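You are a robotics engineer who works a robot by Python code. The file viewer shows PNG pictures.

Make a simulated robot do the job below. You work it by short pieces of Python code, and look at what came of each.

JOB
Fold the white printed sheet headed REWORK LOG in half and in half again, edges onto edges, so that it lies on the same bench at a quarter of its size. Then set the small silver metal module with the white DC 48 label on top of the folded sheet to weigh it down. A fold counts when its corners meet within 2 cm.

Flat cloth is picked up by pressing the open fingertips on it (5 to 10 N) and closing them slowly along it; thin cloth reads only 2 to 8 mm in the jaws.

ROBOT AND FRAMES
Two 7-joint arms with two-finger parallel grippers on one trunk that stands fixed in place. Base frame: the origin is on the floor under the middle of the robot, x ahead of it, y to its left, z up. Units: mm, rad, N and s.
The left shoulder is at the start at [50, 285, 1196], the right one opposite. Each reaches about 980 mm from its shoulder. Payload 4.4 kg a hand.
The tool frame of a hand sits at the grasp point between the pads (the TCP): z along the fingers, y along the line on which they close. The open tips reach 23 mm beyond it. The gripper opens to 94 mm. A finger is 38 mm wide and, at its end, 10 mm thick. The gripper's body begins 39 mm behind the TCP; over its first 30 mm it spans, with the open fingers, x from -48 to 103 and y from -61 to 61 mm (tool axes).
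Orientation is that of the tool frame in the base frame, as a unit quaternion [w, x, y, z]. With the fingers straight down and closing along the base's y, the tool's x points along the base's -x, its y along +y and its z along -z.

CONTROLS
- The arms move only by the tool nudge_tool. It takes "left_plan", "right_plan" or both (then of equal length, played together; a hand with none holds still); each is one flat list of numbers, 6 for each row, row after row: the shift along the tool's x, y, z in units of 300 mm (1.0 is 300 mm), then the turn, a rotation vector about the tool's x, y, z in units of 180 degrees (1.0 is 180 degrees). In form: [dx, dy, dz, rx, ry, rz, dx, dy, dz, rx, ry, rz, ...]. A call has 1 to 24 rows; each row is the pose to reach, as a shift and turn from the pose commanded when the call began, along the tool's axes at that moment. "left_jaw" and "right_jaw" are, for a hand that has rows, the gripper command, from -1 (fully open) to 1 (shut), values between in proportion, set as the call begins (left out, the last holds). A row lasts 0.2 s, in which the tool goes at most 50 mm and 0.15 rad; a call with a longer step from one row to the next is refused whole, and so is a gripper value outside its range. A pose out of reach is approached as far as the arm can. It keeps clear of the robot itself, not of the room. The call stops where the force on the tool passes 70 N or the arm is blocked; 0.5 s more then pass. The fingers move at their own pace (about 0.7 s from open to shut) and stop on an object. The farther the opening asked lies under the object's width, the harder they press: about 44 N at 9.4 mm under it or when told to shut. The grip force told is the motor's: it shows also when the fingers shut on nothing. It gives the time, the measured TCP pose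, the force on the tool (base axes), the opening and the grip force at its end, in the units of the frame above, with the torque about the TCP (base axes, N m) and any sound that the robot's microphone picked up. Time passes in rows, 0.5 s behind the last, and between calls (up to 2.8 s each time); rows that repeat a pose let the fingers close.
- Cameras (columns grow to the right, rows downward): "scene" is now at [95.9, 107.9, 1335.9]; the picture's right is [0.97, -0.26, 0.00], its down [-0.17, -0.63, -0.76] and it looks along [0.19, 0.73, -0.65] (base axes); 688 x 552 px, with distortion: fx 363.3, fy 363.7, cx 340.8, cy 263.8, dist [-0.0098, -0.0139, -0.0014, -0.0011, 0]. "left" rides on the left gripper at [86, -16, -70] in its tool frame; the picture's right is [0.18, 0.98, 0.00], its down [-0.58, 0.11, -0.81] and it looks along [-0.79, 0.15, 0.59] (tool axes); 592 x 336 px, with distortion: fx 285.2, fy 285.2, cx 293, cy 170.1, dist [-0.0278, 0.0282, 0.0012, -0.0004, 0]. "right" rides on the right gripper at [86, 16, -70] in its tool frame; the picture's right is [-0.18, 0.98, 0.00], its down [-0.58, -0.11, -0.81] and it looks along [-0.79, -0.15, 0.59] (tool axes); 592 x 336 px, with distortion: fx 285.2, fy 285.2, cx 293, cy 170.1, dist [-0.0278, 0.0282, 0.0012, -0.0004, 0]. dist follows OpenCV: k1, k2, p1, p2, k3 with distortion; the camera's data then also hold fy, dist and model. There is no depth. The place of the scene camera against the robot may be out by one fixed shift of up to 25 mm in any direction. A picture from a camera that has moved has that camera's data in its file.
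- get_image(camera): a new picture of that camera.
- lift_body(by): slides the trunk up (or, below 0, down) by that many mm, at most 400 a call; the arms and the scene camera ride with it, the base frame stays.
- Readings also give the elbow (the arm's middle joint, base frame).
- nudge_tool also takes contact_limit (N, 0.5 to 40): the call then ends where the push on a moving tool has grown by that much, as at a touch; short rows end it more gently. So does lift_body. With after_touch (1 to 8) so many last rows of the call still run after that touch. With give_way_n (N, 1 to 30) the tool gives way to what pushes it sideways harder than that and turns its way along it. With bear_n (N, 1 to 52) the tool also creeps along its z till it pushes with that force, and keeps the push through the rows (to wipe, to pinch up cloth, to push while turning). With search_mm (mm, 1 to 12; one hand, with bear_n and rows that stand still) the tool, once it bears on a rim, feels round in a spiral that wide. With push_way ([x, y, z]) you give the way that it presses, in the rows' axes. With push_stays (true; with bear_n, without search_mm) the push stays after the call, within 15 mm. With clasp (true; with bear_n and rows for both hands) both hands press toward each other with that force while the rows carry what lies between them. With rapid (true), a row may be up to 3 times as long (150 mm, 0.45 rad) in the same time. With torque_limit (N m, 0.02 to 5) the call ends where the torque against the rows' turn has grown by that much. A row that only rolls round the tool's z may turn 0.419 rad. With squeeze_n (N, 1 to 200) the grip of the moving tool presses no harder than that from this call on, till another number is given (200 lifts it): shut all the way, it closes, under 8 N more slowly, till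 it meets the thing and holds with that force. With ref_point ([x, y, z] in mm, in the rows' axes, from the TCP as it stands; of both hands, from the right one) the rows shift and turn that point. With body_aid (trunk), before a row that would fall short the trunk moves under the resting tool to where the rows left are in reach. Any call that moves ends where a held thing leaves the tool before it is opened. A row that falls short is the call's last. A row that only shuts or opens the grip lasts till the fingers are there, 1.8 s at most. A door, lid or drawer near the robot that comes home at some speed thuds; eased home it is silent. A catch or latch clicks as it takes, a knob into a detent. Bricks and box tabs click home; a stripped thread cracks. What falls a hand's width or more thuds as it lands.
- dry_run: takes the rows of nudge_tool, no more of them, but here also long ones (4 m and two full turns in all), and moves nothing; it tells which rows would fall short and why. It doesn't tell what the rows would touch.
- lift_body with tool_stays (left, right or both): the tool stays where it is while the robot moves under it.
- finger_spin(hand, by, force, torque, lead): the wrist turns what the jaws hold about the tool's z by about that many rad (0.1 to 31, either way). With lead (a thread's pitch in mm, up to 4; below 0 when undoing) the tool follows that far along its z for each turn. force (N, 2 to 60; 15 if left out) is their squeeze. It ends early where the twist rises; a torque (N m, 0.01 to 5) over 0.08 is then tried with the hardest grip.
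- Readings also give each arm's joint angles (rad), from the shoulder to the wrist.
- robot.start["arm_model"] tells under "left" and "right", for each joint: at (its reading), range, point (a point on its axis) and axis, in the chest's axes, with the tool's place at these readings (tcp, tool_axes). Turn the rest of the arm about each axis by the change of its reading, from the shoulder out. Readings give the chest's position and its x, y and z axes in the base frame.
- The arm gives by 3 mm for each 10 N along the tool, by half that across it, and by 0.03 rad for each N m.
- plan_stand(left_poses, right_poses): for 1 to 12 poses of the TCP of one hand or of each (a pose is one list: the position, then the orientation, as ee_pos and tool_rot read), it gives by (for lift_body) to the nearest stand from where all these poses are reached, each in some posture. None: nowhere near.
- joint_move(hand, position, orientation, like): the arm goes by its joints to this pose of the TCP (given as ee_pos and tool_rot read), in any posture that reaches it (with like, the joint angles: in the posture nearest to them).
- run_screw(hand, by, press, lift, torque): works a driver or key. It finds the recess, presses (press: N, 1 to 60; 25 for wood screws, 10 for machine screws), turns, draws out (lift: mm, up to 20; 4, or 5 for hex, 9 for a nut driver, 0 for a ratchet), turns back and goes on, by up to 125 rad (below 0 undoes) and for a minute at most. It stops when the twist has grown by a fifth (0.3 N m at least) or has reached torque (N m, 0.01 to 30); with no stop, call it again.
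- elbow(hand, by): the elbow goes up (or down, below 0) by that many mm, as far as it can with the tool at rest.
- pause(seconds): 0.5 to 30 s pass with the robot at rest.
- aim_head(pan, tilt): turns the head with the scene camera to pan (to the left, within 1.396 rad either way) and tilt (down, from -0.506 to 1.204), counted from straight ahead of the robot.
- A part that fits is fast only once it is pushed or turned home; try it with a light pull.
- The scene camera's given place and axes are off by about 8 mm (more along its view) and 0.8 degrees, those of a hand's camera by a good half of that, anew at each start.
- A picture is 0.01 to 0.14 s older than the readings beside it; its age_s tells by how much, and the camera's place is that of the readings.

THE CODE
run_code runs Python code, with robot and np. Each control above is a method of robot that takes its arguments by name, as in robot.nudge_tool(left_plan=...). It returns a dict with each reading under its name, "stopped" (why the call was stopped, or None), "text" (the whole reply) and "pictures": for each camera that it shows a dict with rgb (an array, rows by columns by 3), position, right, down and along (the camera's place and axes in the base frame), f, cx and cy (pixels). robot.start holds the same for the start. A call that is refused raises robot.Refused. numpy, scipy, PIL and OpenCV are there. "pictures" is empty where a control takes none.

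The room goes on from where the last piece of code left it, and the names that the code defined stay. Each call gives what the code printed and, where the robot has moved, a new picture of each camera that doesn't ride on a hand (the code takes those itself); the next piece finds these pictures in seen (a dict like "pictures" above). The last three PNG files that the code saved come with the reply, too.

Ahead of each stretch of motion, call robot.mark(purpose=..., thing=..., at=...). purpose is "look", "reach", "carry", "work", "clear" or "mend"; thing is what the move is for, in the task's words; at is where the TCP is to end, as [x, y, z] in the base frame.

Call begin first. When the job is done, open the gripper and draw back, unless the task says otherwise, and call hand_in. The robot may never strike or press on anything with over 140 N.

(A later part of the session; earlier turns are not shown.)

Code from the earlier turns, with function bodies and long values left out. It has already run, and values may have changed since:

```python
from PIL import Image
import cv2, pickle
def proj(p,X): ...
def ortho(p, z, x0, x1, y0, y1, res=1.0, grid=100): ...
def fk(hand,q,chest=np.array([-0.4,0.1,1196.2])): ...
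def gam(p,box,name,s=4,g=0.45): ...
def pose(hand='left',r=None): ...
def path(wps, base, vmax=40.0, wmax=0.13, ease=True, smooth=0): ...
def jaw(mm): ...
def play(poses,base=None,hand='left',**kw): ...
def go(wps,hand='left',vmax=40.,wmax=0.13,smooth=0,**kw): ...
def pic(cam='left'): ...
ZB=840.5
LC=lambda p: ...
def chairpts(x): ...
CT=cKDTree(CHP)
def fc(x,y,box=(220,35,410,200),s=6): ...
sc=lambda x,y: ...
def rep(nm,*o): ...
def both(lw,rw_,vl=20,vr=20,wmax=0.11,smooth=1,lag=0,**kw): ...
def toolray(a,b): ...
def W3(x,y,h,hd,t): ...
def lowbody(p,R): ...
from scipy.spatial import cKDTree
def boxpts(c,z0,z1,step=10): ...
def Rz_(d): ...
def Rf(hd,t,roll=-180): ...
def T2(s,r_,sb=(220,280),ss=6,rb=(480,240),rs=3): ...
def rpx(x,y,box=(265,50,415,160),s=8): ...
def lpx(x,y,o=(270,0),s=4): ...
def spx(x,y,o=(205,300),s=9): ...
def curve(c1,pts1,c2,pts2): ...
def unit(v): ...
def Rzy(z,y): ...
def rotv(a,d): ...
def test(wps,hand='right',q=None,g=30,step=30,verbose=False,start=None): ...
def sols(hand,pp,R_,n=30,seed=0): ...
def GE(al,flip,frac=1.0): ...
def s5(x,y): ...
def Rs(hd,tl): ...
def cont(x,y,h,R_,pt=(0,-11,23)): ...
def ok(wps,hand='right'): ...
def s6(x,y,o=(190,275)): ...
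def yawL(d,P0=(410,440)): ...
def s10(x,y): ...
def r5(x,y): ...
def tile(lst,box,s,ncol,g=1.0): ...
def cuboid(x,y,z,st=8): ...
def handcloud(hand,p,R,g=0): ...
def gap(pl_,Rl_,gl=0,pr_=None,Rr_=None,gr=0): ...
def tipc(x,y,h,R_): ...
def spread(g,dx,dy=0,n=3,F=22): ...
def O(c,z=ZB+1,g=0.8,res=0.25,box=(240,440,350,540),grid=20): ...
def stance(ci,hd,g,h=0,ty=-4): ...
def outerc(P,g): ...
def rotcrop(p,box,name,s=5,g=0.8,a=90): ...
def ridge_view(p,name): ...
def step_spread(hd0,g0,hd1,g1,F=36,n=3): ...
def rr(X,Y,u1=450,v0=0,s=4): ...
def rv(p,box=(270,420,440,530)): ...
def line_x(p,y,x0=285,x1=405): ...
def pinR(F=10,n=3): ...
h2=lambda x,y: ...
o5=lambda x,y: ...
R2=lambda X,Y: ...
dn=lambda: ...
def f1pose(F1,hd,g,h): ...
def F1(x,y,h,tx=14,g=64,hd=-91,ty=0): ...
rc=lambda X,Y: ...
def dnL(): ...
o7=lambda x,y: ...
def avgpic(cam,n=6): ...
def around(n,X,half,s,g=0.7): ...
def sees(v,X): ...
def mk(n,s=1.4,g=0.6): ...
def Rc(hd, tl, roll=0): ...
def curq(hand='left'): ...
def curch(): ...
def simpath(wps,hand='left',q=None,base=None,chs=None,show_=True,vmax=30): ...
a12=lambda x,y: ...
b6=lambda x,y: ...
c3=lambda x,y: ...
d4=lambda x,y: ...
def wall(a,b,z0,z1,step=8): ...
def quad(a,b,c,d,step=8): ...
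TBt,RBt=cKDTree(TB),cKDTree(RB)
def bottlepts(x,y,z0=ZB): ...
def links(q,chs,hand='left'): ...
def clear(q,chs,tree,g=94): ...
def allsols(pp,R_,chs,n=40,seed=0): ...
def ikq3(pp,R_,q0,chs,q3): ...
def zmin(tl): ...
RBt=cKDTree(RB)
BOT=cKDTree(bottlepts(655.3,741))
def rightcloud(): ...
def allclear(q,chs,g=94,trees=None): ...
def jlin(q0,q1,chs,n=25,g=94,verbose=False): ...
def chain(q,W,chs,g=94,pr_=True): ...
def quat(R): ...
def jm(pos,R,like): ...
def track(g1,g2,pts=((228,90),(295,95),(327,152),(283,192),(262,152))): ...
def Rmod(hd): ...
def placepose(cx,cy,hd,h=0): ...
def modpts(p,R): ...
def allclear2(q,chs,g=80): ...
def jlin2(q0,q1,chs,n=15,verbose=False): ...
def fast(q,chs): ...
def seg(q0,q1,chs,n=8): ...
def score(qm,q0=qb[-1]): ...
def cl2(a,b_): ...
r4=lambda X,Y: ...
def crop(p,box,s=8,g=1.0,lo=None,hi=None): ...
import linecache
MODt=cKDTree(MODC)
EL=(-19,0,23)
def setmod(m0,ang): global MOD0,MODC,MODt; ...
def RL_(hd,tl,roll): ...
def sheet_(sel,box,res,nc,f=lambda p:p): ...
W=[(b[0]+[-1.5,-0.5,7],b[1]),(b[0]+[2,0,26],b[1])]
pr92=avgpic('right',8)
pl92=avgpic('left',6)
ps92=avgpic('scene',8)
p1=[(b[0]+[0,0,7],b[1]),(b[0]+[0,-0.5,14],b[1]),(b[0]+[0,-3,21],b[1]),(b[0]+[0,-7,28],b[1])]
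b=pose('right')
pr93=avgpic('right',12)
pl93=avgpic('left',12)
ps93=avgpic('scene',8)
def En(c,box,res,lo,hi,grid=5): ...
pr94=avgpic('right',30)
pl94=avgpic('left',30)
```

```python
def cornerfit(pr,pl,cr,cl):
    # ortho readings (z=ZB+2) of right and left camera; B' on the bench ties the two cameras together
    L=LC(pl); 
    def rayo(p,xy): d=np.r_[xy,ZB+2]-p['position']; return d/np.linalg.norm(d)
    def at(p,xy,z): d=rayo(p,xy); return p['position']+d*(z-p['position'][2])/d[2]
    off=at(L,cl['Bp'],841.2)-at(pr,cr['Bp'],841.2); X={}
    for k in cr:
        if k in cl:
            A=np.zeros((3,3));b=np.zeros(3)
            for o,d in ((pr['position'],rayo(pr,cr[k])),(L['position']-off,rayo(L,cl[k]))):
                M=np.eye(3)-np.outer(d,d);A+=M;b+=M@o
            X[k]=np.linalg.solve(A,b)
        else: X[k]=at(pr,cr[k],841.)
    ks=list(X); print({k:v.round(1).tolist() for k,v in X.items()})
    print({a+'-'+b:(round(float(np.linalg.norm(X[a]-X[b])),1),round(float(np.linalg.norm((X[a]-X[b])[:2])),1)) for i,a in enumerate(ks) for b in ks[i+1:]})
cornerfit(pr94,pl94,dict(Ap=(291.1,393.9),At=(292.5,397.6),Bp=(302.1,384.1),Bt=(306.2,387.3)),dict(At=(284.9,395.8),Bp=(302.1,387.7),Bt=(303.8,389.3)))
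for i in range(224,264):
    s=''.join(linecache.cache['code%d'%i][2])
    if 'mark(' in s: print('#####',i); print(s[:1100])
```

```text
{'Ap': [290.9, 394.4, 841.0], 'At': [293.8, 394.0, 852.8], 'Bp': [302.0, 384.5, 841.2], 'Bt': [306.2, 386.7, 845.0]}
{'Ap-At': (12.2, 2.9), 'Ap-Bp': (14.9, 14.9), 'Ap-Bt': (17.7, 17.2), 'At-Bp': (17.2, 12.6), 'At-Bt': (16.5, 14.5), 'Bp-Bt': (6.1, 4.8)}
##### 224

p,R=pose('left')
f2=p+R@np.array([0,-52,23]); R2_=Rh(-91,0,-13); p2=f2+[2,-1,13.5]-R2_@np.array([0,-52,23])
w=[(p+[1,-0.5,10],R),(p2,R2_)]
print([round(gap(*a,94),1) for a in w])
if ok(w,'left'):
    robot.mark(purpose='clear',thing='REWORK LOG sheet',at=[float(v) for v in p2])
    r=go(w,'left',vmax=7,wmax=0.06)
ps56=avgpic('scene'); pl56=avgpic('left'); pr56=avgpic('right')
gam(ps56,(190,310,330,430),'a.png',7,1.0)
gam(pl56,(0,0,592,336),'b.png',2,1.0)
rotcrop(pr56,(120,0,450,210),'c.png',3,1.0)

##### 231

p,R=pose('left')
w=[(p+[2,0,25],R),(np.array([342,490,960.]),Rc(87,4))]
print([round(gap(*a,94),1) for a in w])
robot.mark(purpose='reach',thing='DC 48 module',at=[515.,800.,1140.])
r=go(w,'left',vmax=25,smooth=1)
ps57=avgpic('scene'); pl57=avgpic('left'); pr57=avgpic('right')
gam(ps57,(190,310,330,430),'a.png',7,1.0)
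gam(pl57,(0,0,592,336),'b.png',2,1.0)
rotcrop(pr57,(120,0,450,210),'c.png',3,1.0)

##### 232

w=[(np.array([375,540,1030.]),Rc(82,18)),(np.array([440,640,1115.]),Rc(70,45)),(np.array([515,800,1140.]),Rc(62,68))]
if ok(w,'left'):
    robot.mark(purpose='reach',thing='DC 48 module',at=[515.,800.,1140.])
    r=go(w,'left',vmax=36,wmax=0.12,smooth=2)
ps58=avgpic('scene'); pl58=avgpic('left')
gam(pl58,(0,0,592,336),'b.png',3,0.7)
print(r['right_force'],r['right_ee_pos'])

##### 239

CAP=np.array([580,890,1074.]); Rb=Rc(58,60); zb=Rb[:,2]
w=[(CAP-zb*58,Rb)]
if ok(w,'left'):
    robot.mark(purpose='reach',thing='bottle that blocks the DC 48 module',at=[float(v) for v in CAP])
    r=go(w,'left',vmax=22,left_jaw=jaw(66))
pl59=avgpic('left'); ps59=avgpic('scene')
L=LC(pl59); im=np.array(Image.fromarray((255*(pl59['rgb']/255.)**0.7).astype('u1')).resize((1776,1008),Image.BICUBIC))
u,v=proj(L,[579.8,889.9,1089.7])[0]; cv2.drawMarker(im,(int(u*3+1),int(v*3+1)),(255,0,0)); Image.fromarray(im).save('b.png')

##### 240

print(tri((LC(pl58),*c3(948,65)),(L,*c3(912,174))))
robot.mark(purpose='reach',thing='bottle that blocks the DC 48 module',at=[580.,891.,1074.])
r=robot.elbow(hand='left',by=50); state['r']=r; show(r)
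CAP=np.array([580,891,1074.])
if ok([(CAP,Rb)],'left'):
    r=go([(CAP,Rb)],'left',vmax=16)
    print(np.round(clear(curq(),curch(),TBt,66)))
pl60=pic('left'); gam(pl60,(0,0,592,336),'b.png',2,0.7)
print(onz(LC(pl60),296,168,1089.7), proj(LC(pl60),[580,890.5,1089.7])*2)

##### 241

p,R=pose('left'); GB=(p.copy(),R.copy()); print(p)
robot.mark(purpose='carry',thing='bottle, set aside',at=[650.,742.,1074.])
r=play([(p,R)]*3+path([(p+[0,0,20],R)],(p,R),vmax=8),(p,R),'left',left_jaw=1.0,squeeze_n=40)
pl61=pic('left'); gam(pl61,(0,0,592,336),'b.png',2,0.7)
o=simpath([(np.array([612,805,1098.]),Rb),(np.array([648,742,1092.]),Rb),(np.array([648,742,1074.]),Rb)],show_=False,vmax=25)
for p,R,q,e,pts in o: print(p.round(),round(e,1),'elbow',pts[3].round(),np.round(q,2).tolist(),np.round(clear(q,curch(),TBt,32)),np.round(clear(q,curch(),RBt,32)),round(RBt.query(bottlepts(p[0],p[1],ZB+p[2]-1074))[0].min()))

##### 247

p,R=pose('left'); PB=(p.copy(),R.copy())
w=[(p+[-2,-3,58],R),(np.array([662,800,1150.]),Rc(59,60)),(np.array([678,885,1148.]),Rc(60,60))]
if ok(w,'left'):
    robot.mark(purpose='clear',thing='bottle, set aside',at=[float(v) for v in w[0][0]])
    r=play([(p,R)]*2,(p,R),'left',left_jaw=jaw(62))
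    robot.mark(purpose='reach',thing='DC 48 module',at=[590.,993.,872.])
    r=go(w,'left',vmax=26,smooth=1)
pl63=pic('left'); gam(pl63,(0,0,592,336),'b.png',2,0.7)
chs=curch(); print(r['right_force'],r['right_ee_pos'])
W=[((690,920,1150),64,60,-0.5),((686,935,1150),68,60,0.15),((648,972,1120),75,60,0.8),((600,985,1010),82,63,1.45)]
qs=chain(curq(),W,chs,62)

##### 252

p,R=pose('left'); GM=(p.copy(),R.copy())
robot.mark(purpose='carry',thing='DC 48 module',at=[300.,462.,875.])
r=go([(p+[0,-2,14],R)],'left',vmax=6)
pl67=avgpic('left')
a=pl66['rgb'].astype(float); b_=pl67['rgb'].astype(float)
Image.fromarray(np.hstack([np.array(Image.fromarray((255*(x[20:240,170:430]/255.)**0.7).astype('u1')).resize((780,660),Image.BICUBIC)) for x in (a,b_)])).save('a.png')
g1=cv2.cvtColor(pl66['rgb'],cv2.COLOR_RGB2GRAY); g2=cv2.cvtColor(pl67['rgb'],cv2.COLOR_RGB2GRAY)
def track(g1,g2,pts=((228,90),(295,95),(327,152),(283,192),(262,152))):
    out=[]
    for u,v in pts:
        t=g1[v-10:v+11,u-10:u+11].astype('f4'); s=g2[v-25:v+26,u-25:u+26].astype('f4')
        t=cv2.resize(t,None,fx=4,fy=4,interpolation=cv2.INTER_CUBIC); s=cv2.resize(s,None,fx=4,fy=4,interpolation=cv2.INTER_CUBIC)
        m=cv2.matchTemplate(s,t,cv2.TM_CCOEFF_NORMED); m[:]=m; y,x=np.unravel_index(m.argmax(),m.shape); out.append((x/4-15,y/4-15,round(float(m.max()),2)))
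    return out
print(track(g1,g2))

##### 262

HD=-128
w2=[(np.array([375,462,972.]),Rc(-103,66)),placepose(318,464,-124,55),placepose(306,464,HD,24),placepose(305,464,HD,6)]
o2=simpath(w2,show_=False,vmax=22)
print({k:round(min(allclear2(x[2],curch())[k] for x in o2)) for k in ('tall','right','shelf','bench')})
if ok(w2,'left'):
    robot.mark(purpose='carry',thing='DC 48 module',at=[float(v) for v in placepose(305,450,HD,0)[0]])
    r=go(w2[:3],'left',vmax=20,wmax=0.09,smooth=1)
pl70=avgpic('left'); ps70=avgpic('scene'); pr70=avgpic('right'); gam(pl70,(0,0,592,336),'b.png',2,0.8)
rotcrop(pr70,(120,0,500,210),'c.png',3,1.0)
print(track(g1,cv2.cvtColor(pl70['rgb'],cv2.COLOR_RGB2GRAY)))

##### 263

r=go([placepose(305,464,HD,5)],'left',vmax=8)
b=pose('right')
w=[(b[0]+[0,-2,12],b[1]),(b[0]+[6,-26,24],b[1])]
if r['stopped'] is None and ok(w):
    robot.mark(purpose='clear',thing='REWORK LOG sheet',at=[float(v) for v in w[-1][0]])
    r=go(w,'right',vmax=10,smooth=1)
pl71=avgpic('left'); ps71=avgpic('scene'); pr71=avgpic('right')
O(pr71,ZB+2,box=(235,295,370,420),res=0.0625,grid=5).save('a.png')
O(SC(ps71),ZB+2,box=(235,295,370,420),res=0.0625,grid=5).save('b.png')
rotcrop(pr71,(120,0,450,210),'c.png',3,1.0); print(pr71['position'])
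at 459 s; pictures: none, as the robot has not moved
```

```python
chs=curch(); p0,R0=pose('left'); q0=curq()
pr_,Rr_=pose('right'); RA=cKDTree(np.vstack([rightcloud(),handcloud('right',pr_,Rr_,70)]))
print(pr_,np.round(q0,2).tolist())
TR=dict(tall=TBt,red=RBt,bottle=BOT,right=RA,chair=CT,mod=MODt)
def rep(qs,g=66,step=2):
    for q in qs[::step]+[qs[-1]]:
        p,R,pts,_=fk('left',q,chs)
        print(p.round(),'hd',round(np.degrees(np.arctan2(R[1,2],R[0,2]))),'tl',round(np.degrees(np.arccos(-R[2,2]))),'roll',round(np.degrees(np.arcsin(R[2,1]))),'el',pts[3].round(),np.round(q,2).tolist(),{k:round(v) for k,v in allclear(q,chs,g,TR).items()})
CT_=np.array([655.3,740.8,1074.]); CO=np.array([580.6,889.7,1074.])
for hd in (30,45,58):
    R=Rc(hd,60)
    for q3 in (-0.7,-1.0,-1.25):
        qa,e=ikq3(CT_,R,[1.0,1.4,-1.0,1.6,0.7,-1.0,-2.1],chs,q3); qb_,e2=ikq3(CO,R,qa,chs,q3)
        ca=allclear(qa,chs,34,dict(tall=TBt,red=RBt)); cb=allclear(qb_,chs,34,dict(tall=TBt,red=RBt))
        print(hd,q3,round(e,1),np.round(qa,2).tolist(),{k:round(v) for k,v in ca.items() if k!='bench'},'|',round(e2,1),np.round(qb_,2).tolist(),{k:round(v) for k,v in cb.items() if k!='bench'})
```

```text
[300.8 369.7 887.9] [0.07, 1.42, -0.41, 1.97, -1.08, 1.28, -1.63]
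30 -0.7 0.0 [0.79, 1.35, -0.7, 1.53, 0.68, -0.86, -2.26] {'tall': 39, 'red': 39, 'shelf': 135} | 0.0 [0.65, 1.55, -0.7, 1.31, 1.08, -0.54, -2.57] {'tall': 43, 'red': 123, 'shelf': 112}
30 -1.0 0.0 [1.02, 1.39, -1.0, 1.53, 0.7, -0.82, -2.19] {'tall': 52, 'red': 39, 'shelf': 131} | 0.0 [0.94, 1.55, -1.0, 1.31, 1.08, -0.53, -2.57] {'tall': 43, 'red': 123, 'shelf': 110}
30 -1.25 0.0 [1.23, 1.41, -1.25, 1.53, 0.71, -0.79, -2.15] {'tall': 59, 'red': 39, 'shelf': 121} | 0.0 [1.18, 1.55, -1.25, 1.31, 1.09, -0.53, -2.56] {'tall': 43, 'red': 123, 'shelf': 109}
45 -0.7 0.0 [0.83, 1.27, -0.7, 1.53, 0.47, -1.12, -2.05] {'tall': 32, 'red': 36, 'shelf': 135} | 0.0 [0.7, 1.49, -0.7, 1.35, 0.72, -0.78, -2.18] {'tall': 49, 'red': 119, 'shelf': 122}
45 -1.0 0.0 [1.05, 1.32, -1.0, 1.53, 0.52, -1.08, -1.97] {'tall': 49, 'red': 36, 'shelf': 135} | 0.0 [0.97, 1.51, -1.0, 1.35, 0.73, -0.76, -2.15] {'tall': 49, 'red': 119, 'shelf': 116}
45 -1.25 0.0 [1.25, 1.35, -1.25, 1.53, 0.55, -1.05, -1.91] {'tall': 59, 'red': 36, 'shelf': 127} | 0.0 [1.2, 1.52, -1.25, 1.35, 0.74, -0.75, -2.13] {'tall': 49, 'red': 119, 'shelf': 112}
58 -0.7 0.0 [0.87, 1.19, -0.7, 1.49, 0.34, -1.34, -1.93] {'tall': 28, 'red': 38, 'shelf': 135} | 0.0 [0.76, 1.42, -0.7, 1.34, 0.54, -1.01, -2.0] {'tall': 44, 'red': 117, 'shelf': 134}
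58 -1.0 0.0 [1.08, 1.25, -1.0, 1.49, 0.42, -1.3, -1.84] {'tall': 44, 'red': 38, 'shelf': 135} | 0.0 [1.01, 1.45, -1.0, 1.34, 0.57, -0.99, -1.95] {'tall': 55, 'red': 117, 'shelf': 123}
58 -1.25 0.0 [1.26, 1.28, -1.25, 1.49, 0.47, -1.27, -1.77] {'tall': 58, 'red': 38, 'shelf': 131} | 0.0 [1.22, 1.46, -1.25, 1.34, 0.59, -0.97, -1.93] {'tall': 56, 'red': 117, 'shelf': 116}
at 459 s; pictures: none, as the robot has not moved
```

```python
RB_=Rc(45,60); PRE=CT_-58*RB_[:,2]+[0,0,0]; print(PRE)
Wa=[(p0+[8,2,30],Rc(-104,45)),(np.array([440,455,985.]),Rc(-88,54))]
oa=simpath(Wa,show_=False,vmax=25); rep([o[2] for o in oa],0,1)
qa=oa[-1][2]
qpre,e=ikq3(PRE,RB_,[1.0,1.38,-1.0,1.65,0.55,-1.05,-2.0],chs,-1.05); print(e)
print('direct'); rep([qa+(qpre-qa)*t for t in np.linspace(0,1,13)],66,1)
```

```text
[ 619.8  705.3 1103. ]
[398. 441. 913.] hd -105 tl 44 roll 0 el [  72.  702. 1134.] [0.06, 1.46, -0.39, 1.97, -1.0, 1.26, -1.62] {'tall': 63, 'red': 299, 'bottle': 196, 'right': 40, 'chair': 165, 'mod': 31, 'shelf': 134, 'bench': 43}
[407. 444. 932.] hd -101 tl 46 roll 0 el [  71.  703. 1148.] [0.06, 1.5, -0.37, 1.96, -0.91, 1.22, -1.6] {'tall': 63, 'red': 292, 'bottle': 192, 'right': 58, 'chair': 168, 'mod': 48, 'shelf': 125, 'bench': 62}
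[418. 447. 950.] hd -97 tl 49 roll 0 el [  70.  704. 1162.] [0.06, 1.53, -0.36, 1.95, -0.83, 1.18, -1.59] {'tall': 62, 'red': 286, 'bottle': 188, 'right': 78, 'chair': 172, 'mod': 68, 'shelf': 118, 'bench': 80}
[429. 451. 967.] hd -92 tl 52 roll 0 el [  69.  705. 1175.] [0.06, 1.56, -0.35, 1.94, -0.74, 1.14, -1.58] {'tall': 60, 'red': 283, 'bottle': 186, 'right': 96, 'chair': 176, 'mod': 89, 'shelf': 109, 'bench': 98}
[440. 455. 985.] hd -88 tl 54 roll 0 el [  69.  705. 1188.] [0.07, 1.59, -0.35, 1.93, -0.66, 1.09, -1.56] {'tall': 59, 'red': 281, 'bottle': 186, 'right': 114, 'chair': 182, 'mod': 110, 'shelf': 98, 'bench': 116}
[440. 455. 985.] hd -88 tl 54 roll 0 el [  69.  705. 1188.] [0.07, 1.59, -0.35, 1.93, -0.66, 1.09, -1.56] {'tall': 59, 'red': 281, 'bottle': 186, 'right': 114, 'chair': 182, 'mod': 110, 'shelf': 98, 'bench': 116}
3.432910790565369e-05
direct
[440. 455. 985.] hd -88 tl 54 roll 0 el [  69.  705. 1188.] [0.07, 1.59, -0.35, 1.93, -0.66, 1.09, -1.56] {'tall': 59, 'red': 281, 'bottle': 186, 'right': 89, 'chair': 178, 'mod': 92, 'shelf': 98, 'bench': 116}
[ 481.  456. 1006.] hd -73 tl 60 roll -6 el [  69.  705. 1182.] [0.16, 1.58, -0.41, 1.91, -0.56, 0.9, -1.59] {'tall': 56, 'red': 281, 'bottle': 186, 'right': 122, 'chair': 180, 'mod': 131, 'shelf': 105, 'bench': 133}
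[ 520.  466. 1029.] hd -61 tl 67 roll -10 el [  71.  705. 1176.] [0.24, 1.56, -0.47, 1.89, -0.46, 0.71, -1.62] {'tall': 54, 'red': 266, 'bottle': 178, 'right': 163, 'chair': 181, 'mod': 174, 'shelf': 109, 'bench': 154}
[ 555.  483. 1052.] hd -49 tl 73 roll -12 el [  73.  704. 1171.] [0.33, 1.55, -0.53, 1.87, -0.35, 0.52, -1.65] {'tall': 53, 'red': 245, 'bottle': 162, 'right': 198, 'chair': 194, 'mod': 207, 'shelf': 113, 'bench': 173}
[ 586.  507. 1073.] hd -37 tl 79 roll -12 el [  77.  704. 1166.] [0.42, 1.53, -0.58, 1.86, -0.25, 0.34, -1.68] {'tall': 53, 'red': 217, 'bottle': 148, 'right': 216, 'chair': 217, 'mod': 230, 'shelf': 116, 'bench': 190}
[ 611.  535. 1091.] hd -26 tl 83 roll -11 el [  81.  704. 1161.] [0.5, 1.51, -0.64, 1.84, -0.15, 0.15, -1.71] {'tall': 54, 'red': 188, 'bottle': 130, 'right': 216, 'chair': 244, 'mod': 237, 'shelf': 119, 'bench': 205}
[ 630.  566. 1105.] hd -14 tl 85 roll -8 el [  87.  703. 1158.] [0.59, 1.5, -0.7, 1.82, -0.05, -0.04, -1.74] {'tall': 55, 'red': 154, 'bottle': 104, 'right': 216, 'chair': 276, 'mod': 243, 'shelf': 122, 'bench': 218}
[ 642.  598. 1114.] hd -3 tl 85 roll -5 el [  93.  702. 1155.] [0.68, 1.48, -0.76, 1.8, 0.05, -0.23, -1.77] {'tall': 58, 'red': 122, 'bottle': 78, 'right': 216, 'chair': 308, 'mod': 253, 'shelf': 120, 'bench': 227}
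[ 648.  629. 1117.] hd 7 tl 83 roll -2 el [ 100.  701. 1153.] [0.76, 1.47, -0.82, 1.78, 0.15, -0.42, -1.79] {'tall': 62, 'red': 99, 'bottle': 51, 'right': 216, 'chair': 329, 'mod': 260, 'shelf': 114, 'bench': 233}
[ 649.  656. 1117.] hd 17 tl 79 roll 1 el [ 107.  700. 1152.] [0.85, 1.45, -0.88, 1.76, 0.25, -0.61, -1.82] {'tall': 66, 'red': 90, 'bottle': 23, 'right': 216, 'chair': 342, 'mod': 267, 'shelf': 110, 'bench': 236}
[ 644.  678. 1113.] hd 27 tl 74 roll 2 el [ 115.  699. 1152.] [0.94, 1.44, -0.93, 1.74, 0.35, -0.8, -1.85] {'tall': 70, 'red': 93, 'bottle': 8, 'right': 216, 'chair': 345, 'mod': 274, 'shelf': 107, 'bench': 237}
[ 634.  695. 1108.] hd 36 tl 67 roll 2 el [ 123.  698. 1153.] [1.02, 1.42, -0.99, 1.72, 0.45, -0.99, -1.88] {'tall': 73, 'red': 91, 'bottle': 13, 'right': 216, 'chair': 346, 'mod': 281, 'shelf': 106, 'bench': 238}
[ 620.  705. 1103.] hd 45 tl 60 roll 0 el [ 131.  696. 1156.] [1.11, 1.41, -1.05, 1.71, 0.55, -1.18, -1.91] {'tall': 77, 'red': 85, 'bottle': 29, 'right': 216, 'chair': 350, 'mod': 288, 'shelf': 106, 'bench': 235}
[ 620.  705. 1103.] hd 45 tl 60 roll 0 el [ 131.  696. 1156.] [1.11, 1.41, -1.05, 1.71, 0.55, -1.18, -1.91] {'tall': 77, 'red': 85, 'bottle': 29, 'right': 216, 'chair': 350, 'mod': 288, 'shelf': 106, 'bench': 235}
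at 459 s; pictures: none, as the robot has not moved
```

```python
P2=np.array([580,658,1108.]); R2=Rc(40,60)
q2,e=ikq3(P2,R2,qpre,chs,-1.05); print(e)
rep([qa+(q2-qa)*t for t in np.linspace(0,1,11)],66,1)
ob=simpath([(PRE,RB_),(CT_,RB_)],q=q2,base=(P2,R2),show_=False,vmax=25); rep([o[2] for o in ob],66,1)
```

```text
3.8407802484080204e-05
[440. 455. 985.] hd -88 tl 54 roll 0 el [  69.  705. 1188.] [0.07, 1.59, -0.35, 1.93, -0.66, 1.09, -1.56] {'tall': 59, 'red': 281, 'bottle': 186, 'right': 89, 'chair': 178, 'mod': 92, 'shelf': 98, 'bench': 116}
[ 483.  451. 1012.] hd -72 tl 61 roll -7 el [  69.  705. 1185.] [0.17, 1.58, -0.42, 1.93, -0.53, 0.86, -1.59] {'tall': 61, 'red': 286, 'bottle': 192, 'right': 122, 'chair': 176, 'mod': 137, 'shelf': 102, 'bench': 139}
[ 524.  458. 1041.] hd -58 tl 69 roll -11 el [  69.  705. 1182.] [0.27, 1.57, -0.49, 1.92, -0.41, 0.64, -1.62] {'tall': 64, 'red': 271, 'bottle': 187, 'right': 163, 'chair': 176, 'mod': 182, 'shelf': 106, 'bench': 167}
[ 559.  475. 1070.] hd -44 tl 76 roll -12 el [  71.  705. 1179.] [0.37, 1.56, -0.56, 1.92, -0.29, 0.41, -1.65] {'tall': 69, 'red': 253, 'bottle': 177, 'right': 194, 'chair': 191, 'mod': 216, 'shelf': 108, 'bench': 189}
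[ 587.  501. 1094.] hd -31 tl 81 roll -10 el [  73.  705. 1176.] [0.48, 1.56, -0.63, 1.92, -0.16, 0.18, -1.68] {'tall': 74, 'red': 227, 'bottle': 165, 'right': 215, 'chair': 215, 'mod': 232, 'shelf': 110, 'bench': 209}
[ 607.  531. 1112.] hd -18 tl 84 roll -7 el [  75.  704. 1174.] [0.58, 1.55, -0.7, 1.92, -0.04, -0.05, -1.71] {'tall': 79, 'red': 197, 'bottle': 143, 'right': 216, 'chair': 247, 'mod': 239, 'shelf': 112, 'bench': 225}
[ 618.  564. 1122.] hd -5 tl 84 roll -4 el [  79.  704. 1172.] [0.68, 1.54, -0.77, 1.91, 0.08, -0.27, -1.74] {'tall': 85, 'red': 164, 'bottle': 117, 'right': 216, 'chair': 282, 'mod': 251, 'shelf': 110, 'bench': 237}
[ 621.  596. 1126.] hd 7 tl 81 roll 0 el [  83.  704. 1171.] [0.78, 1.53, -0.84, 1.91, 0.2, -0.5, -1.77] {'tall': 90, 'red': 143, 'bottle': 87, 'right': 216, 'chair': 304, 'mod': 261, 'shelf': 104, 'bench': 244}
[ 615.  623. 1123.] hd 18 tl 75 roll 2 el [  87.  704. 1171.] [0.88, 1.52, -0.91, 1.91, 0.33, -0.73, -1.8] {'tall': 93, 'red': 137, 'bottle': 65, 'right': 216, 'chair': 319, 'mod': 269, 'shelf': 100, 'bench': 245}
[ 601.  644. 1116.] hd 29 tl 68 roll 2 el [  91.  703. 1171.] [0.98, 1.51, -0.98, 1.91, 0.45, -0.96, -1.83] {'tall': 98, 'red': 144, 'bottle': 62, 'right': 216, 'chair': 328, 'mod': 278, 'shelf': 99, 'bench': 245}
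[ 580.  658. 1108.] hd 40 tl 60 roll 0 el [  96.  703. 1172.] [1.08, 1.5, -1.05, 1.9, 0.57, -1.18, -1.86] {'tall': 101, 'red': 147, 'bottle': 72, 'right': 216, 'chair': 332, 'mod': 286, 'shelf': 101, 'bench': 240}
[ 580.  658. 1108.] hd 40 tl 60 roll 0 el [  96.  703. 1172.] [1.08, 1.5, -1.05, 1.9, 0.57, -1.18, -1.86] {'tall': 101, 'red': 147, 'bottle': 72, 'right': 216, 'chair': 332, 'mod': 286, 'shelf': 101, 'bench': 240}
[ 595.  676. 1106.] hd 42 tl 60 roll 0 el [ 109.  701. 1165.] [1.09, 1.47, -1.05, 1.83, 0.56, -1.18, -1.88] {'tall': 92, 'red': 122, 'bottle': 53, 'right': 216, 'chair': 338, 'mod': 287, 'shelf': 103, 'bench': 238}
[ 611.  695. 1104.] hd 44 tl 60 roll 0 el [ 123.  698. 1159.] [1.1, 1.43, -1.05, 1.75, 0.55, -1.18, -1.9] {'tall': 83, 'red': 98, 'bottle': 37, 'right': 216, 'chair': 345, 'mod': 288, 'shelf': 105, 'bench': 236}
[ 626.  711. 1098.] hd 45 tl 60 roll 0 el [ 136.  695. 1153.] [1.1, 1.39, -1.05, 1.68, 0.54, -1.16, -1.92] {'tall': 73, 'red': 75, 'bottle': 22, 'right': 216, 'chair': 352, 'mod': 286, 'shelf': 111, 'bench': 230}
[ 641.  726. 1086.] hd 45 tl 60 roll 0 el [ 147.  692. 1147.] [1.1, 1.36, -1.05, 1.6, 0.53, -1.12, -1.93] {'tall': 63, 'red': 51, 'bottle': 16, 'right': 216, 'chair': 356, 'mod': 282, 'shelf': 123, 'bench': 218}
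[ 655.  741. 1074.] hd 45 tl 60 roll 0 el [ 159.  689. 1140.] [1.1, 1.33, -1.06, 1.53, 0.52, -1.07, -1.95] {'tall': 52, 'red': 28, 'bottle': 15, 'right': 214, 'chair': 362, 'mod': 277, 'shelf': 135, 'bench': 206}
[ 655.  741. 1074.] hd 45 tl 60 roll 0 el [ 159.  689. 1140.] [1.1, 1.33, -1.06, 1.53, 0.52, -1.07, -1.95] {'tall': 52, 'red': 28, 'bottle': 15, 'right': 214, 'chair': 362, 'mod': 277, 'shelf': 135, 'bench': 206}
at 459 s; pictures: none, as the robot has not moved
```

```python
robot.mark(purpose='reach',thing='bottle, to put it back in its place',at=[float(v) for v in CT_])
if ok(Wa,'left'):
    r=go(Wa,'left',vmax=26,wmax=0.11,smooth=1)
    c=jlin(curq(),q2,curch(),13,0); print(c)
    if r['stopped'] is None and min(c.values())>40:
        try: r=jm(P2,R2,q2)
        except robot.Refused as ex: print('refused',ex)
pl95=pic('left'); gam(pl95,(0,0,592,336),'b.png',2,0.7)
pr95=avgpic('right',30); En(pr95,(278,318,378,412),0.045,110,175).save('a.png')
```

```text
every row is in reach
t 460.6 stopped None pos [441.3, 454.5, 986.0] F [-0.4, 0.1, -0.7] T [-0.04, 0.04, 0.01] open 0.0 grip 24.0 elbow [70.4, 706.8, 1186.9] q [0.056, 1.588, -0.328, 1.93, -0.665, 1.096, -1.552] chest z 1185.0
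  > left joints allow a turn about the tool's z of: [1.396, -5.585]
{'tall': 60, 'red': 145, 'bottle': 71, 'right': 115, 'chair': 178, 'shelf': 99, 'bench': 117}
t 464.1 stopped None pos [581.3, 658.7, 1104.7] F [0.7, -0.3, -1.6] T [0.07, -0.05, 0.07] open 0.0 grip 23.4 elbow [97.9, 702.8, 1167.6] q [0.909, 1.492, -0.876, 1.901, 0.56, -1.182, -1.869] chest z 1186.4
  dq [-0.17, -0.01, 0.17, -0.0, -0.01, 0.0, -0.0] R [0.0, -0.1, -1.2] [299.9, 370.0, 886.3]
at 464 s; pictures: scene, b.png, a.png
```

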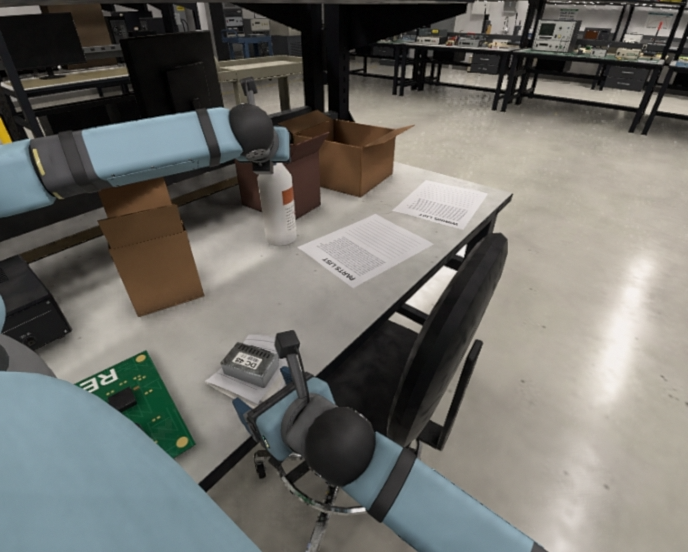

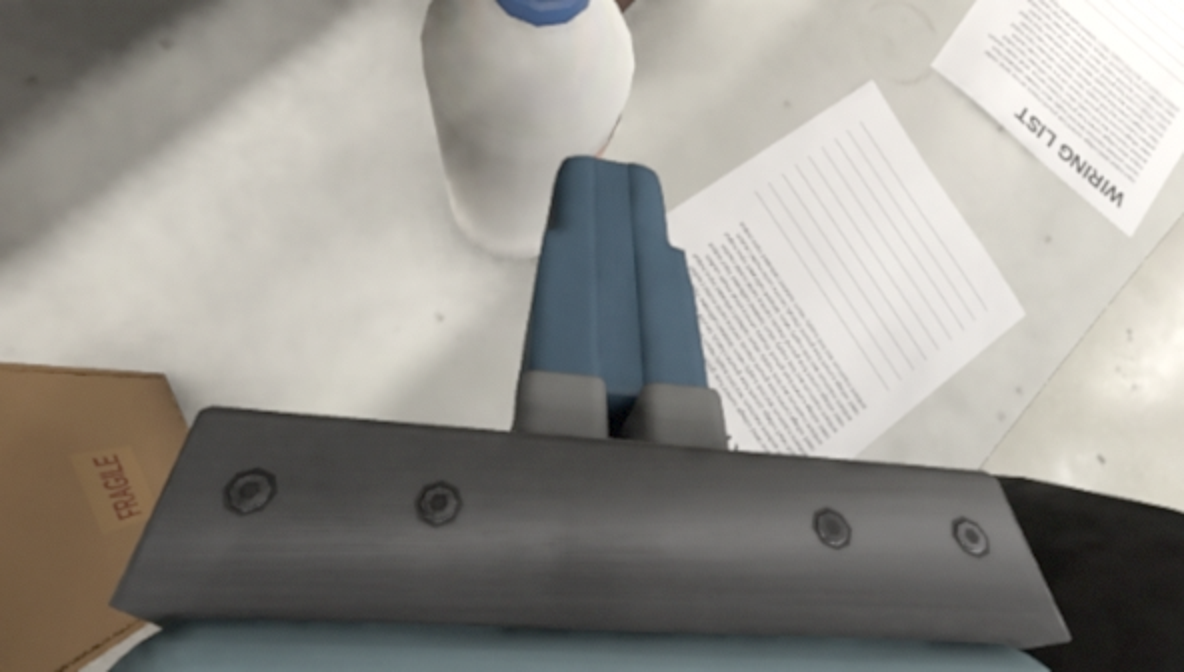

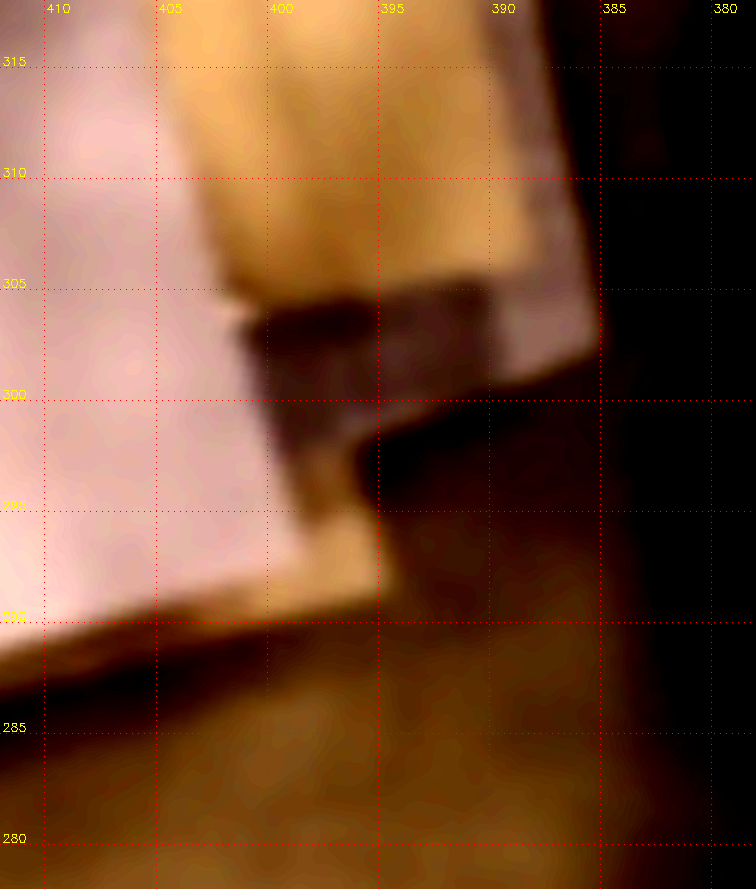

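```python
chs=curch()
ob=simpath([(PRE,RB_),(CT_,RB_),(CT_+[0,0,20],RB_),(np.array([612,808,1097.]),RB_),(CO+[0,0,18],RB_),(CO,RB_)],show_=False,vmax=25)
cl=[allclear(o[2],chs,66,dict(tall=TBt,red=RBt)) for o in ob]; print({k:round(min(c[k] for c in cl)) for k in cl[0]},[round(c['tall']) for c in cl])
if ok([(PRE,RB_)],'left'):
    r=go([(PRE,RB_)],'left',vmax=22,left_jaw=jaw(66))
pl96=avgpic('left',4); L=LC(pl96)
im=np.array(Image.fromarray((255*(pl96['rgb']/255.)**0.7).astype('u1')).resize((1776,1008),Image.BICUBIC))
th=np.linspace(0,2*np.pi,40)
for u,v in proj(L,np.c_[654.6+16*np.cos(th),740.9+16*np.sin(th),np.full(40,1089.7)]): cv2.circle(im,(int(u*3+1),int(v*3+1)),1,(255,0,0),-1)
Image.fromarray(im).save('b.png')
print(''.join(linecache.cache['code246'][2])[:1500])
```

```text
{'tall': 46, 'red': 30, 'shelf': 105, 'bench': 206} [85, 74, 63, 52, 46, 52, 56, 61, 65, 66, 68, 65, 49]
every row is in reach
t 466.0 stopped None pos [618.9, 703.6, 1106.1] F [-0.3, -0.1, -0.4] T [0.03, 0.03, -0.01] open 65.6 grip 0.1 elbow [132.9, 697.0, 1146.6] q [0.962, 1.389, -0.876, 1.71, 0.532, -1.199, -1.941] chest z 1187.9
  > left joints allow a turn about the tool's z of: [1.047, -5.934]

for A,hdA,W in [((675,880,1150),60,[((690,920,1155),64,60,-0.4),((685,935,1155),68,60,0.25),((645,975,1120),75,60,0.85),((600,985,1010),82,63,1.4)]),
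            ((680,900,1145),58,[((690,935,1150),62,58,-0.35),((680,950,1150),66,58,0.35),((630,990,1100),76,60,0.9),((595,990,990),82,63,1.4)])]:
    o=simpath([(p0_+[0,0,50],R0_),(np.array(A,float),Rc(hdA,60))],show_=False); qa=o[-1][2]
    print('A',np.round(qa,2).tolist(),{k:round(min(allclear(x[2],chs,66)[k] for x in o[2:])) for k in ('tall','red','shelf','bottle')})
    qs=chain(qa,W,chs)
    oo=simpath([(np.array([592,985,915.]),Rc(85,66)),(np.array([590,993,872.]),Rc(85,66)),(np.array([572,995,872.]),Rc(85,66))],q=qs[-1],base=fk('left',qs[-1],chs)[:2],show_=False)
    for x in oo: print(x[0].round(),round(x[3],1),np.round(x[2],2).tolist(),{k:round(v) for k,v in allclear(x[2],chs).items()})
at 466 s; pictures: scene, b.png
```

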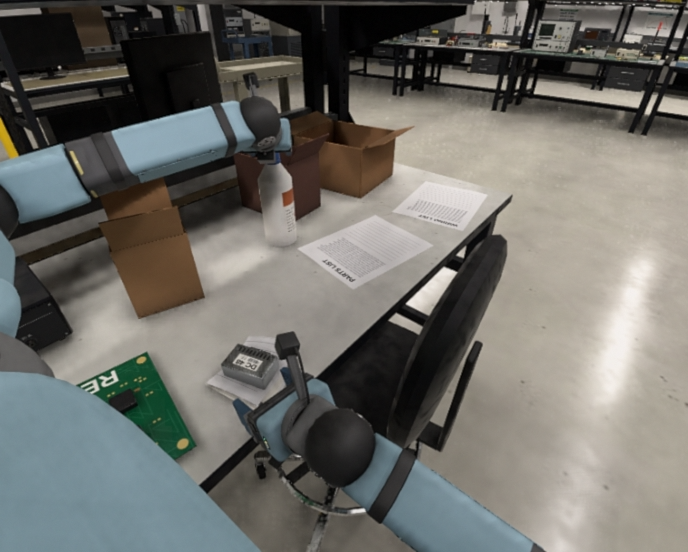

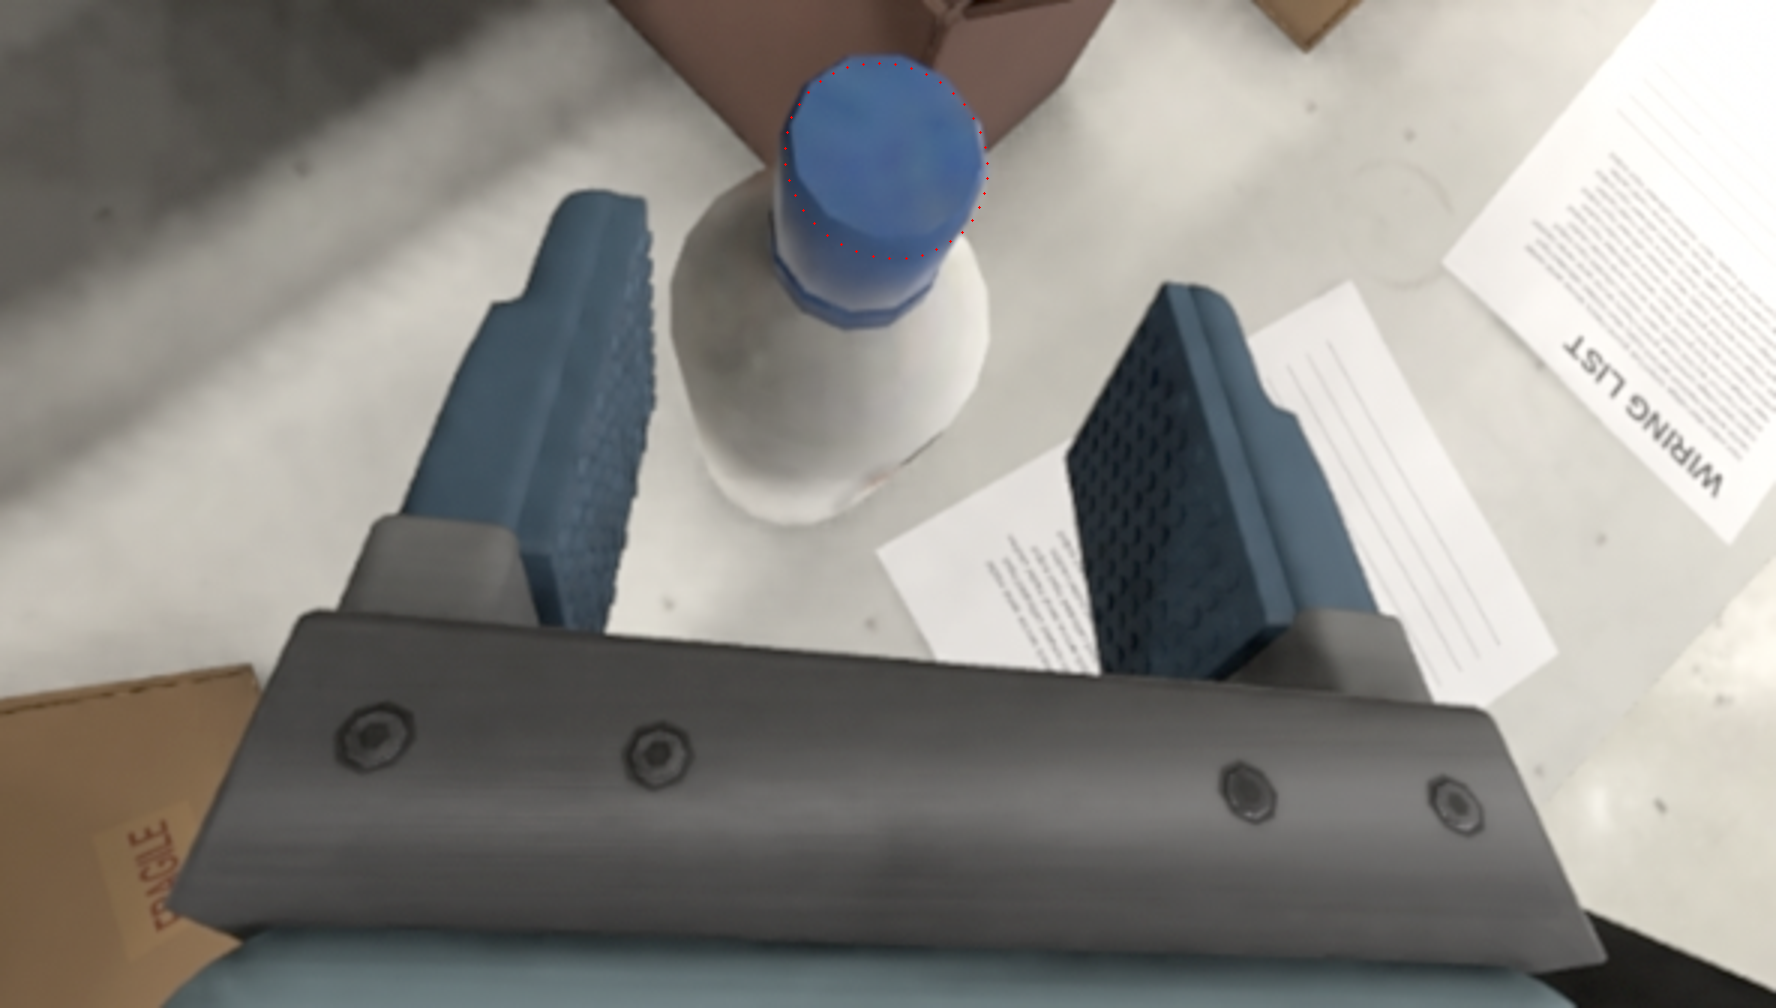

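```python
CG=np.array([656.3,742.3,1072.5])
if ok([(CG,RB_),(CG+[0,0,22],RB_)],'left'):
    r=go([(CG,RB_)],'left',vmax=17)
    if r['stopped'] is None and np.linalg.norm(r['left_force'])<3:
        p,R=pose('left'); G2=(p.copy(),R.copy())
        robot.mark(purpose='carry',thing='bottle, back to its place',at=[580.6,889.7,float(p[2]+3)])
        r=play([(p,R)]*3+path([(p+[0,0,22],R)],(p,R),vmax=8),(p,R),'left',left_jaw=1.0,squeeze_n=44)
pl97=pic('left'); gam(pl97,(0,0,592,336),'b.png',2,0.7)
p,R=pose('left')
Wc=[(np.array([612,808,p[2]+3]),R),(np.array([580.6,889.7,p[2]]),R),(np.array([580.6,889.7,G2[0][2]+9]),R)]
for p_,R_,q,e,pts in simpath(Wc,show_=False,vmax=25):
    bp=bottlepts(p_[0],p_[1],ZB+p_[2]-G2[0][2]); print(p_.round(),round(e,1),{k:round(v) for k,v in allclear(q,curch(),34,dict(tall=TBt,red=RBt)).items()},'bottle-red',round(RBt.query(bp)[0].min()),'bottle-tall',round(TBt.query(bp)[0].min()))
```

```text
every row is in reach
t 467.6 stopped None pos [654.5, 743.9, 1073.1] F [0.1, -0.5, -0.2] T [-0.02, 0.02, -0.04] open 65.6 grip 0.0 elbow [160.5, 687.0, 1126.3] q [0.953, 1.309, -0.888, 1.522, 0.492, -1.077, -1.988] chest z 1187.9
  > left joints allow a turn about the tool's z of: [1.047, -5.411]
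t 470.6 stopped None pos [656.5, 743.1, 1095.2] F [-0.1, -0.1, -6.6] T [0.05, -0.01, 0.0] open 34.9 grip 43.8 elbow [158.9, 688.6, 1131.5] q [0.983, 1.309, -0.871, 1.529, 0.518, -1.105, -2.025] chest z 1188.6
  > left joints allow a turn about the tool's z of: [1.047, -5.585]
[ 644.  762. 1096.] 0.0 {'tall': 54, 'red': 57, 'shelf': 113, 'bench': 228} bottle-red 50 bottle-tall 176
[ 631.  780. 1097.] 0.0 {'tall': 59, 'red': 75, 'shelf': 112, 'bench': 228} bottle-red 61 bottle-tall 157
[ 618.  799. 1098.] 0.0 {'tall': 64, 'red': 93, 'shelf': 112, 'bench': 229} bottle-red 73 bottle-tall 139
[ 608.  818. 1098.] 0.0 {'tall': 67, 'red': 109, 'shelf': 111, 'bench': 229} bottle-red 81 bottle-tall 124
[ 600.  839. 1097.] 0.0 {'tall': 69, 'red': 117, 'shelf': 112, 'bench': 229} bottle-red 87 bottle-tall 112
[ 592.  860. 1096.] 0.0 {'tall': 71, 'red': 122, 'shelf': 113, 'bench': 228} bottle-red 92 bottle-tall 102
[ 584.  881. 1096.] 0.0 {'tall': 67, 'red': 126, 'shelf': 113, 'bench': 227} bottle-red 98 bottle-tall 94
[ 581.  890. 1082.] 0.0 {'tall': 55, 'red': 123, 'shelf': 113, 'bench': 214} bottle-red 100 bottle-tall 94
at 471 s; pictures: scene, b.png
```

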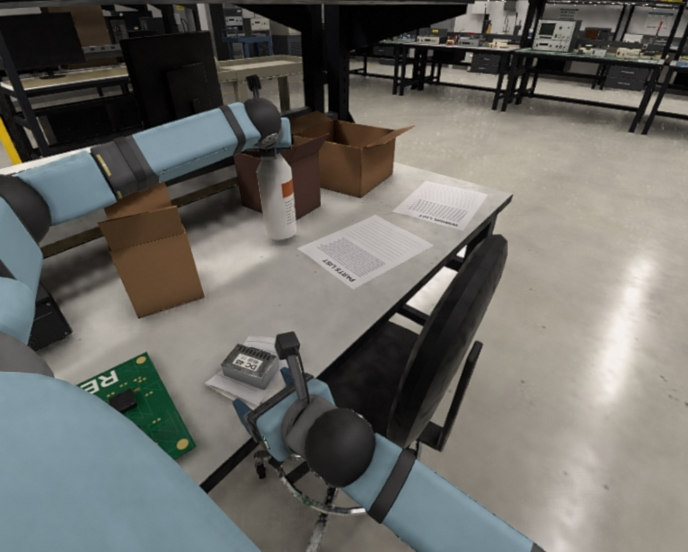

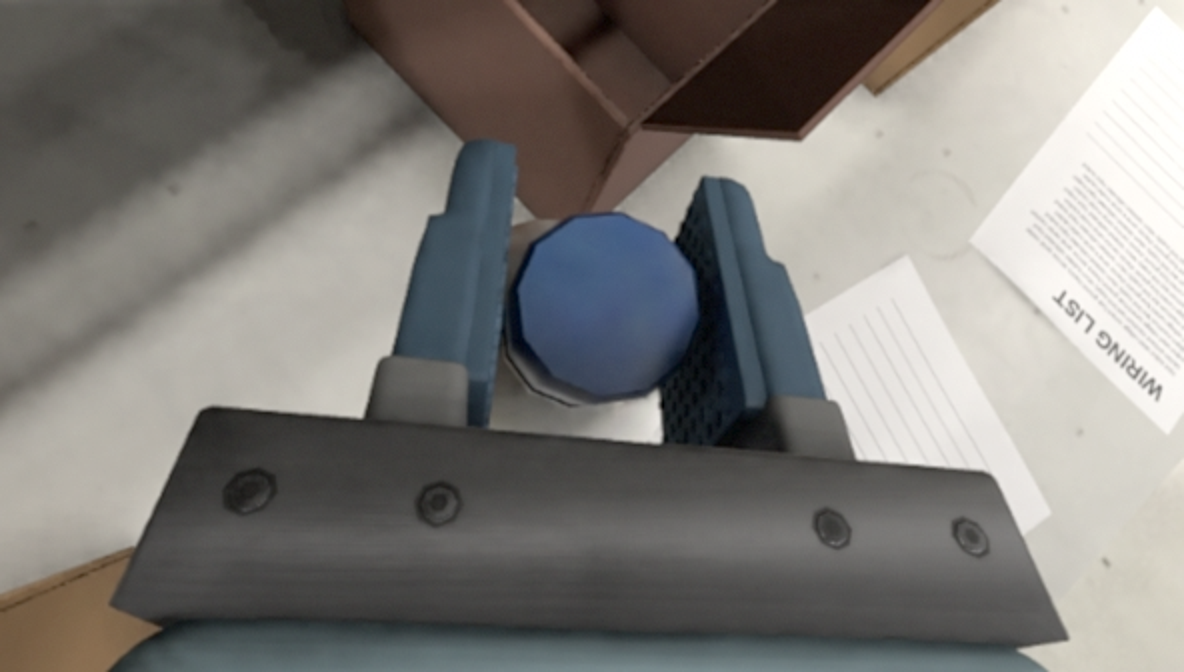

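```python
p,R=pose('left')
Wc=[(np.array([612,808,p[2]+3]),R),(np.array([581.5,888,p[2]+1]),R),(np.array([580.8,890,G2[0][2]+13]),R)]
if ok(Wc,'left'):
    r=go(Wc,'left',vmax=24,smooth=1)
    if r['stopped'] is None and r['left_opening']>30:
        b=pose('left')
        r=play([(np.array([b[0][0],b[0][1],z]),b[1]) for z in np.arange(b[0][2]-2,G2[0][2]-6,-2.)],b,'left',contact_limit=6)
pl98=pic('left'); gam(pl98,(0,0,592,336),'b.png',2,0.7)
```

```text
every row is in reach
t 473.0 stopped None pos [580.2, 890.7, 1084.7] F [-0.1, 0.5, -8.5] T [0.0, -0.03, 0.01] open 34.9 grip 43.4 elbow [89.9, 701.9, 1172.7] q [0.873, 1.511, -0.88, 1.356, 0.737, -0.77, -2.166] chest z 1188.6
  > left joints allow a turn about the tool's z of: [0.873, -6.283]
t 475.4 stopped stopped in row 8 (left hand): the force on the tool changed by as much as was asked; the commanded pose now lies on the row's line, as far along as the tool got pos [578.6, 890.1, 1074.1] F [-0.8, -0.5, -4.8] T [-0.01, -0.01, 0.03] open 34.9 grip 43.9 elbow [91.0, 703.0, 1173.6] q [0.855, 1.511, -0.89, 1.358, 0.721, -0.754, -2.138] chest z 1188.5
  > left joints allow a turn about the tool's z of: [0.873, -6.283]
  > stopped in row 8 (left hand): the force on the tool changed by as much as was asked; the commanded pose now lies on the row's line, as far along as the tool got
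at 475 s; pictures: scene, b.png
```

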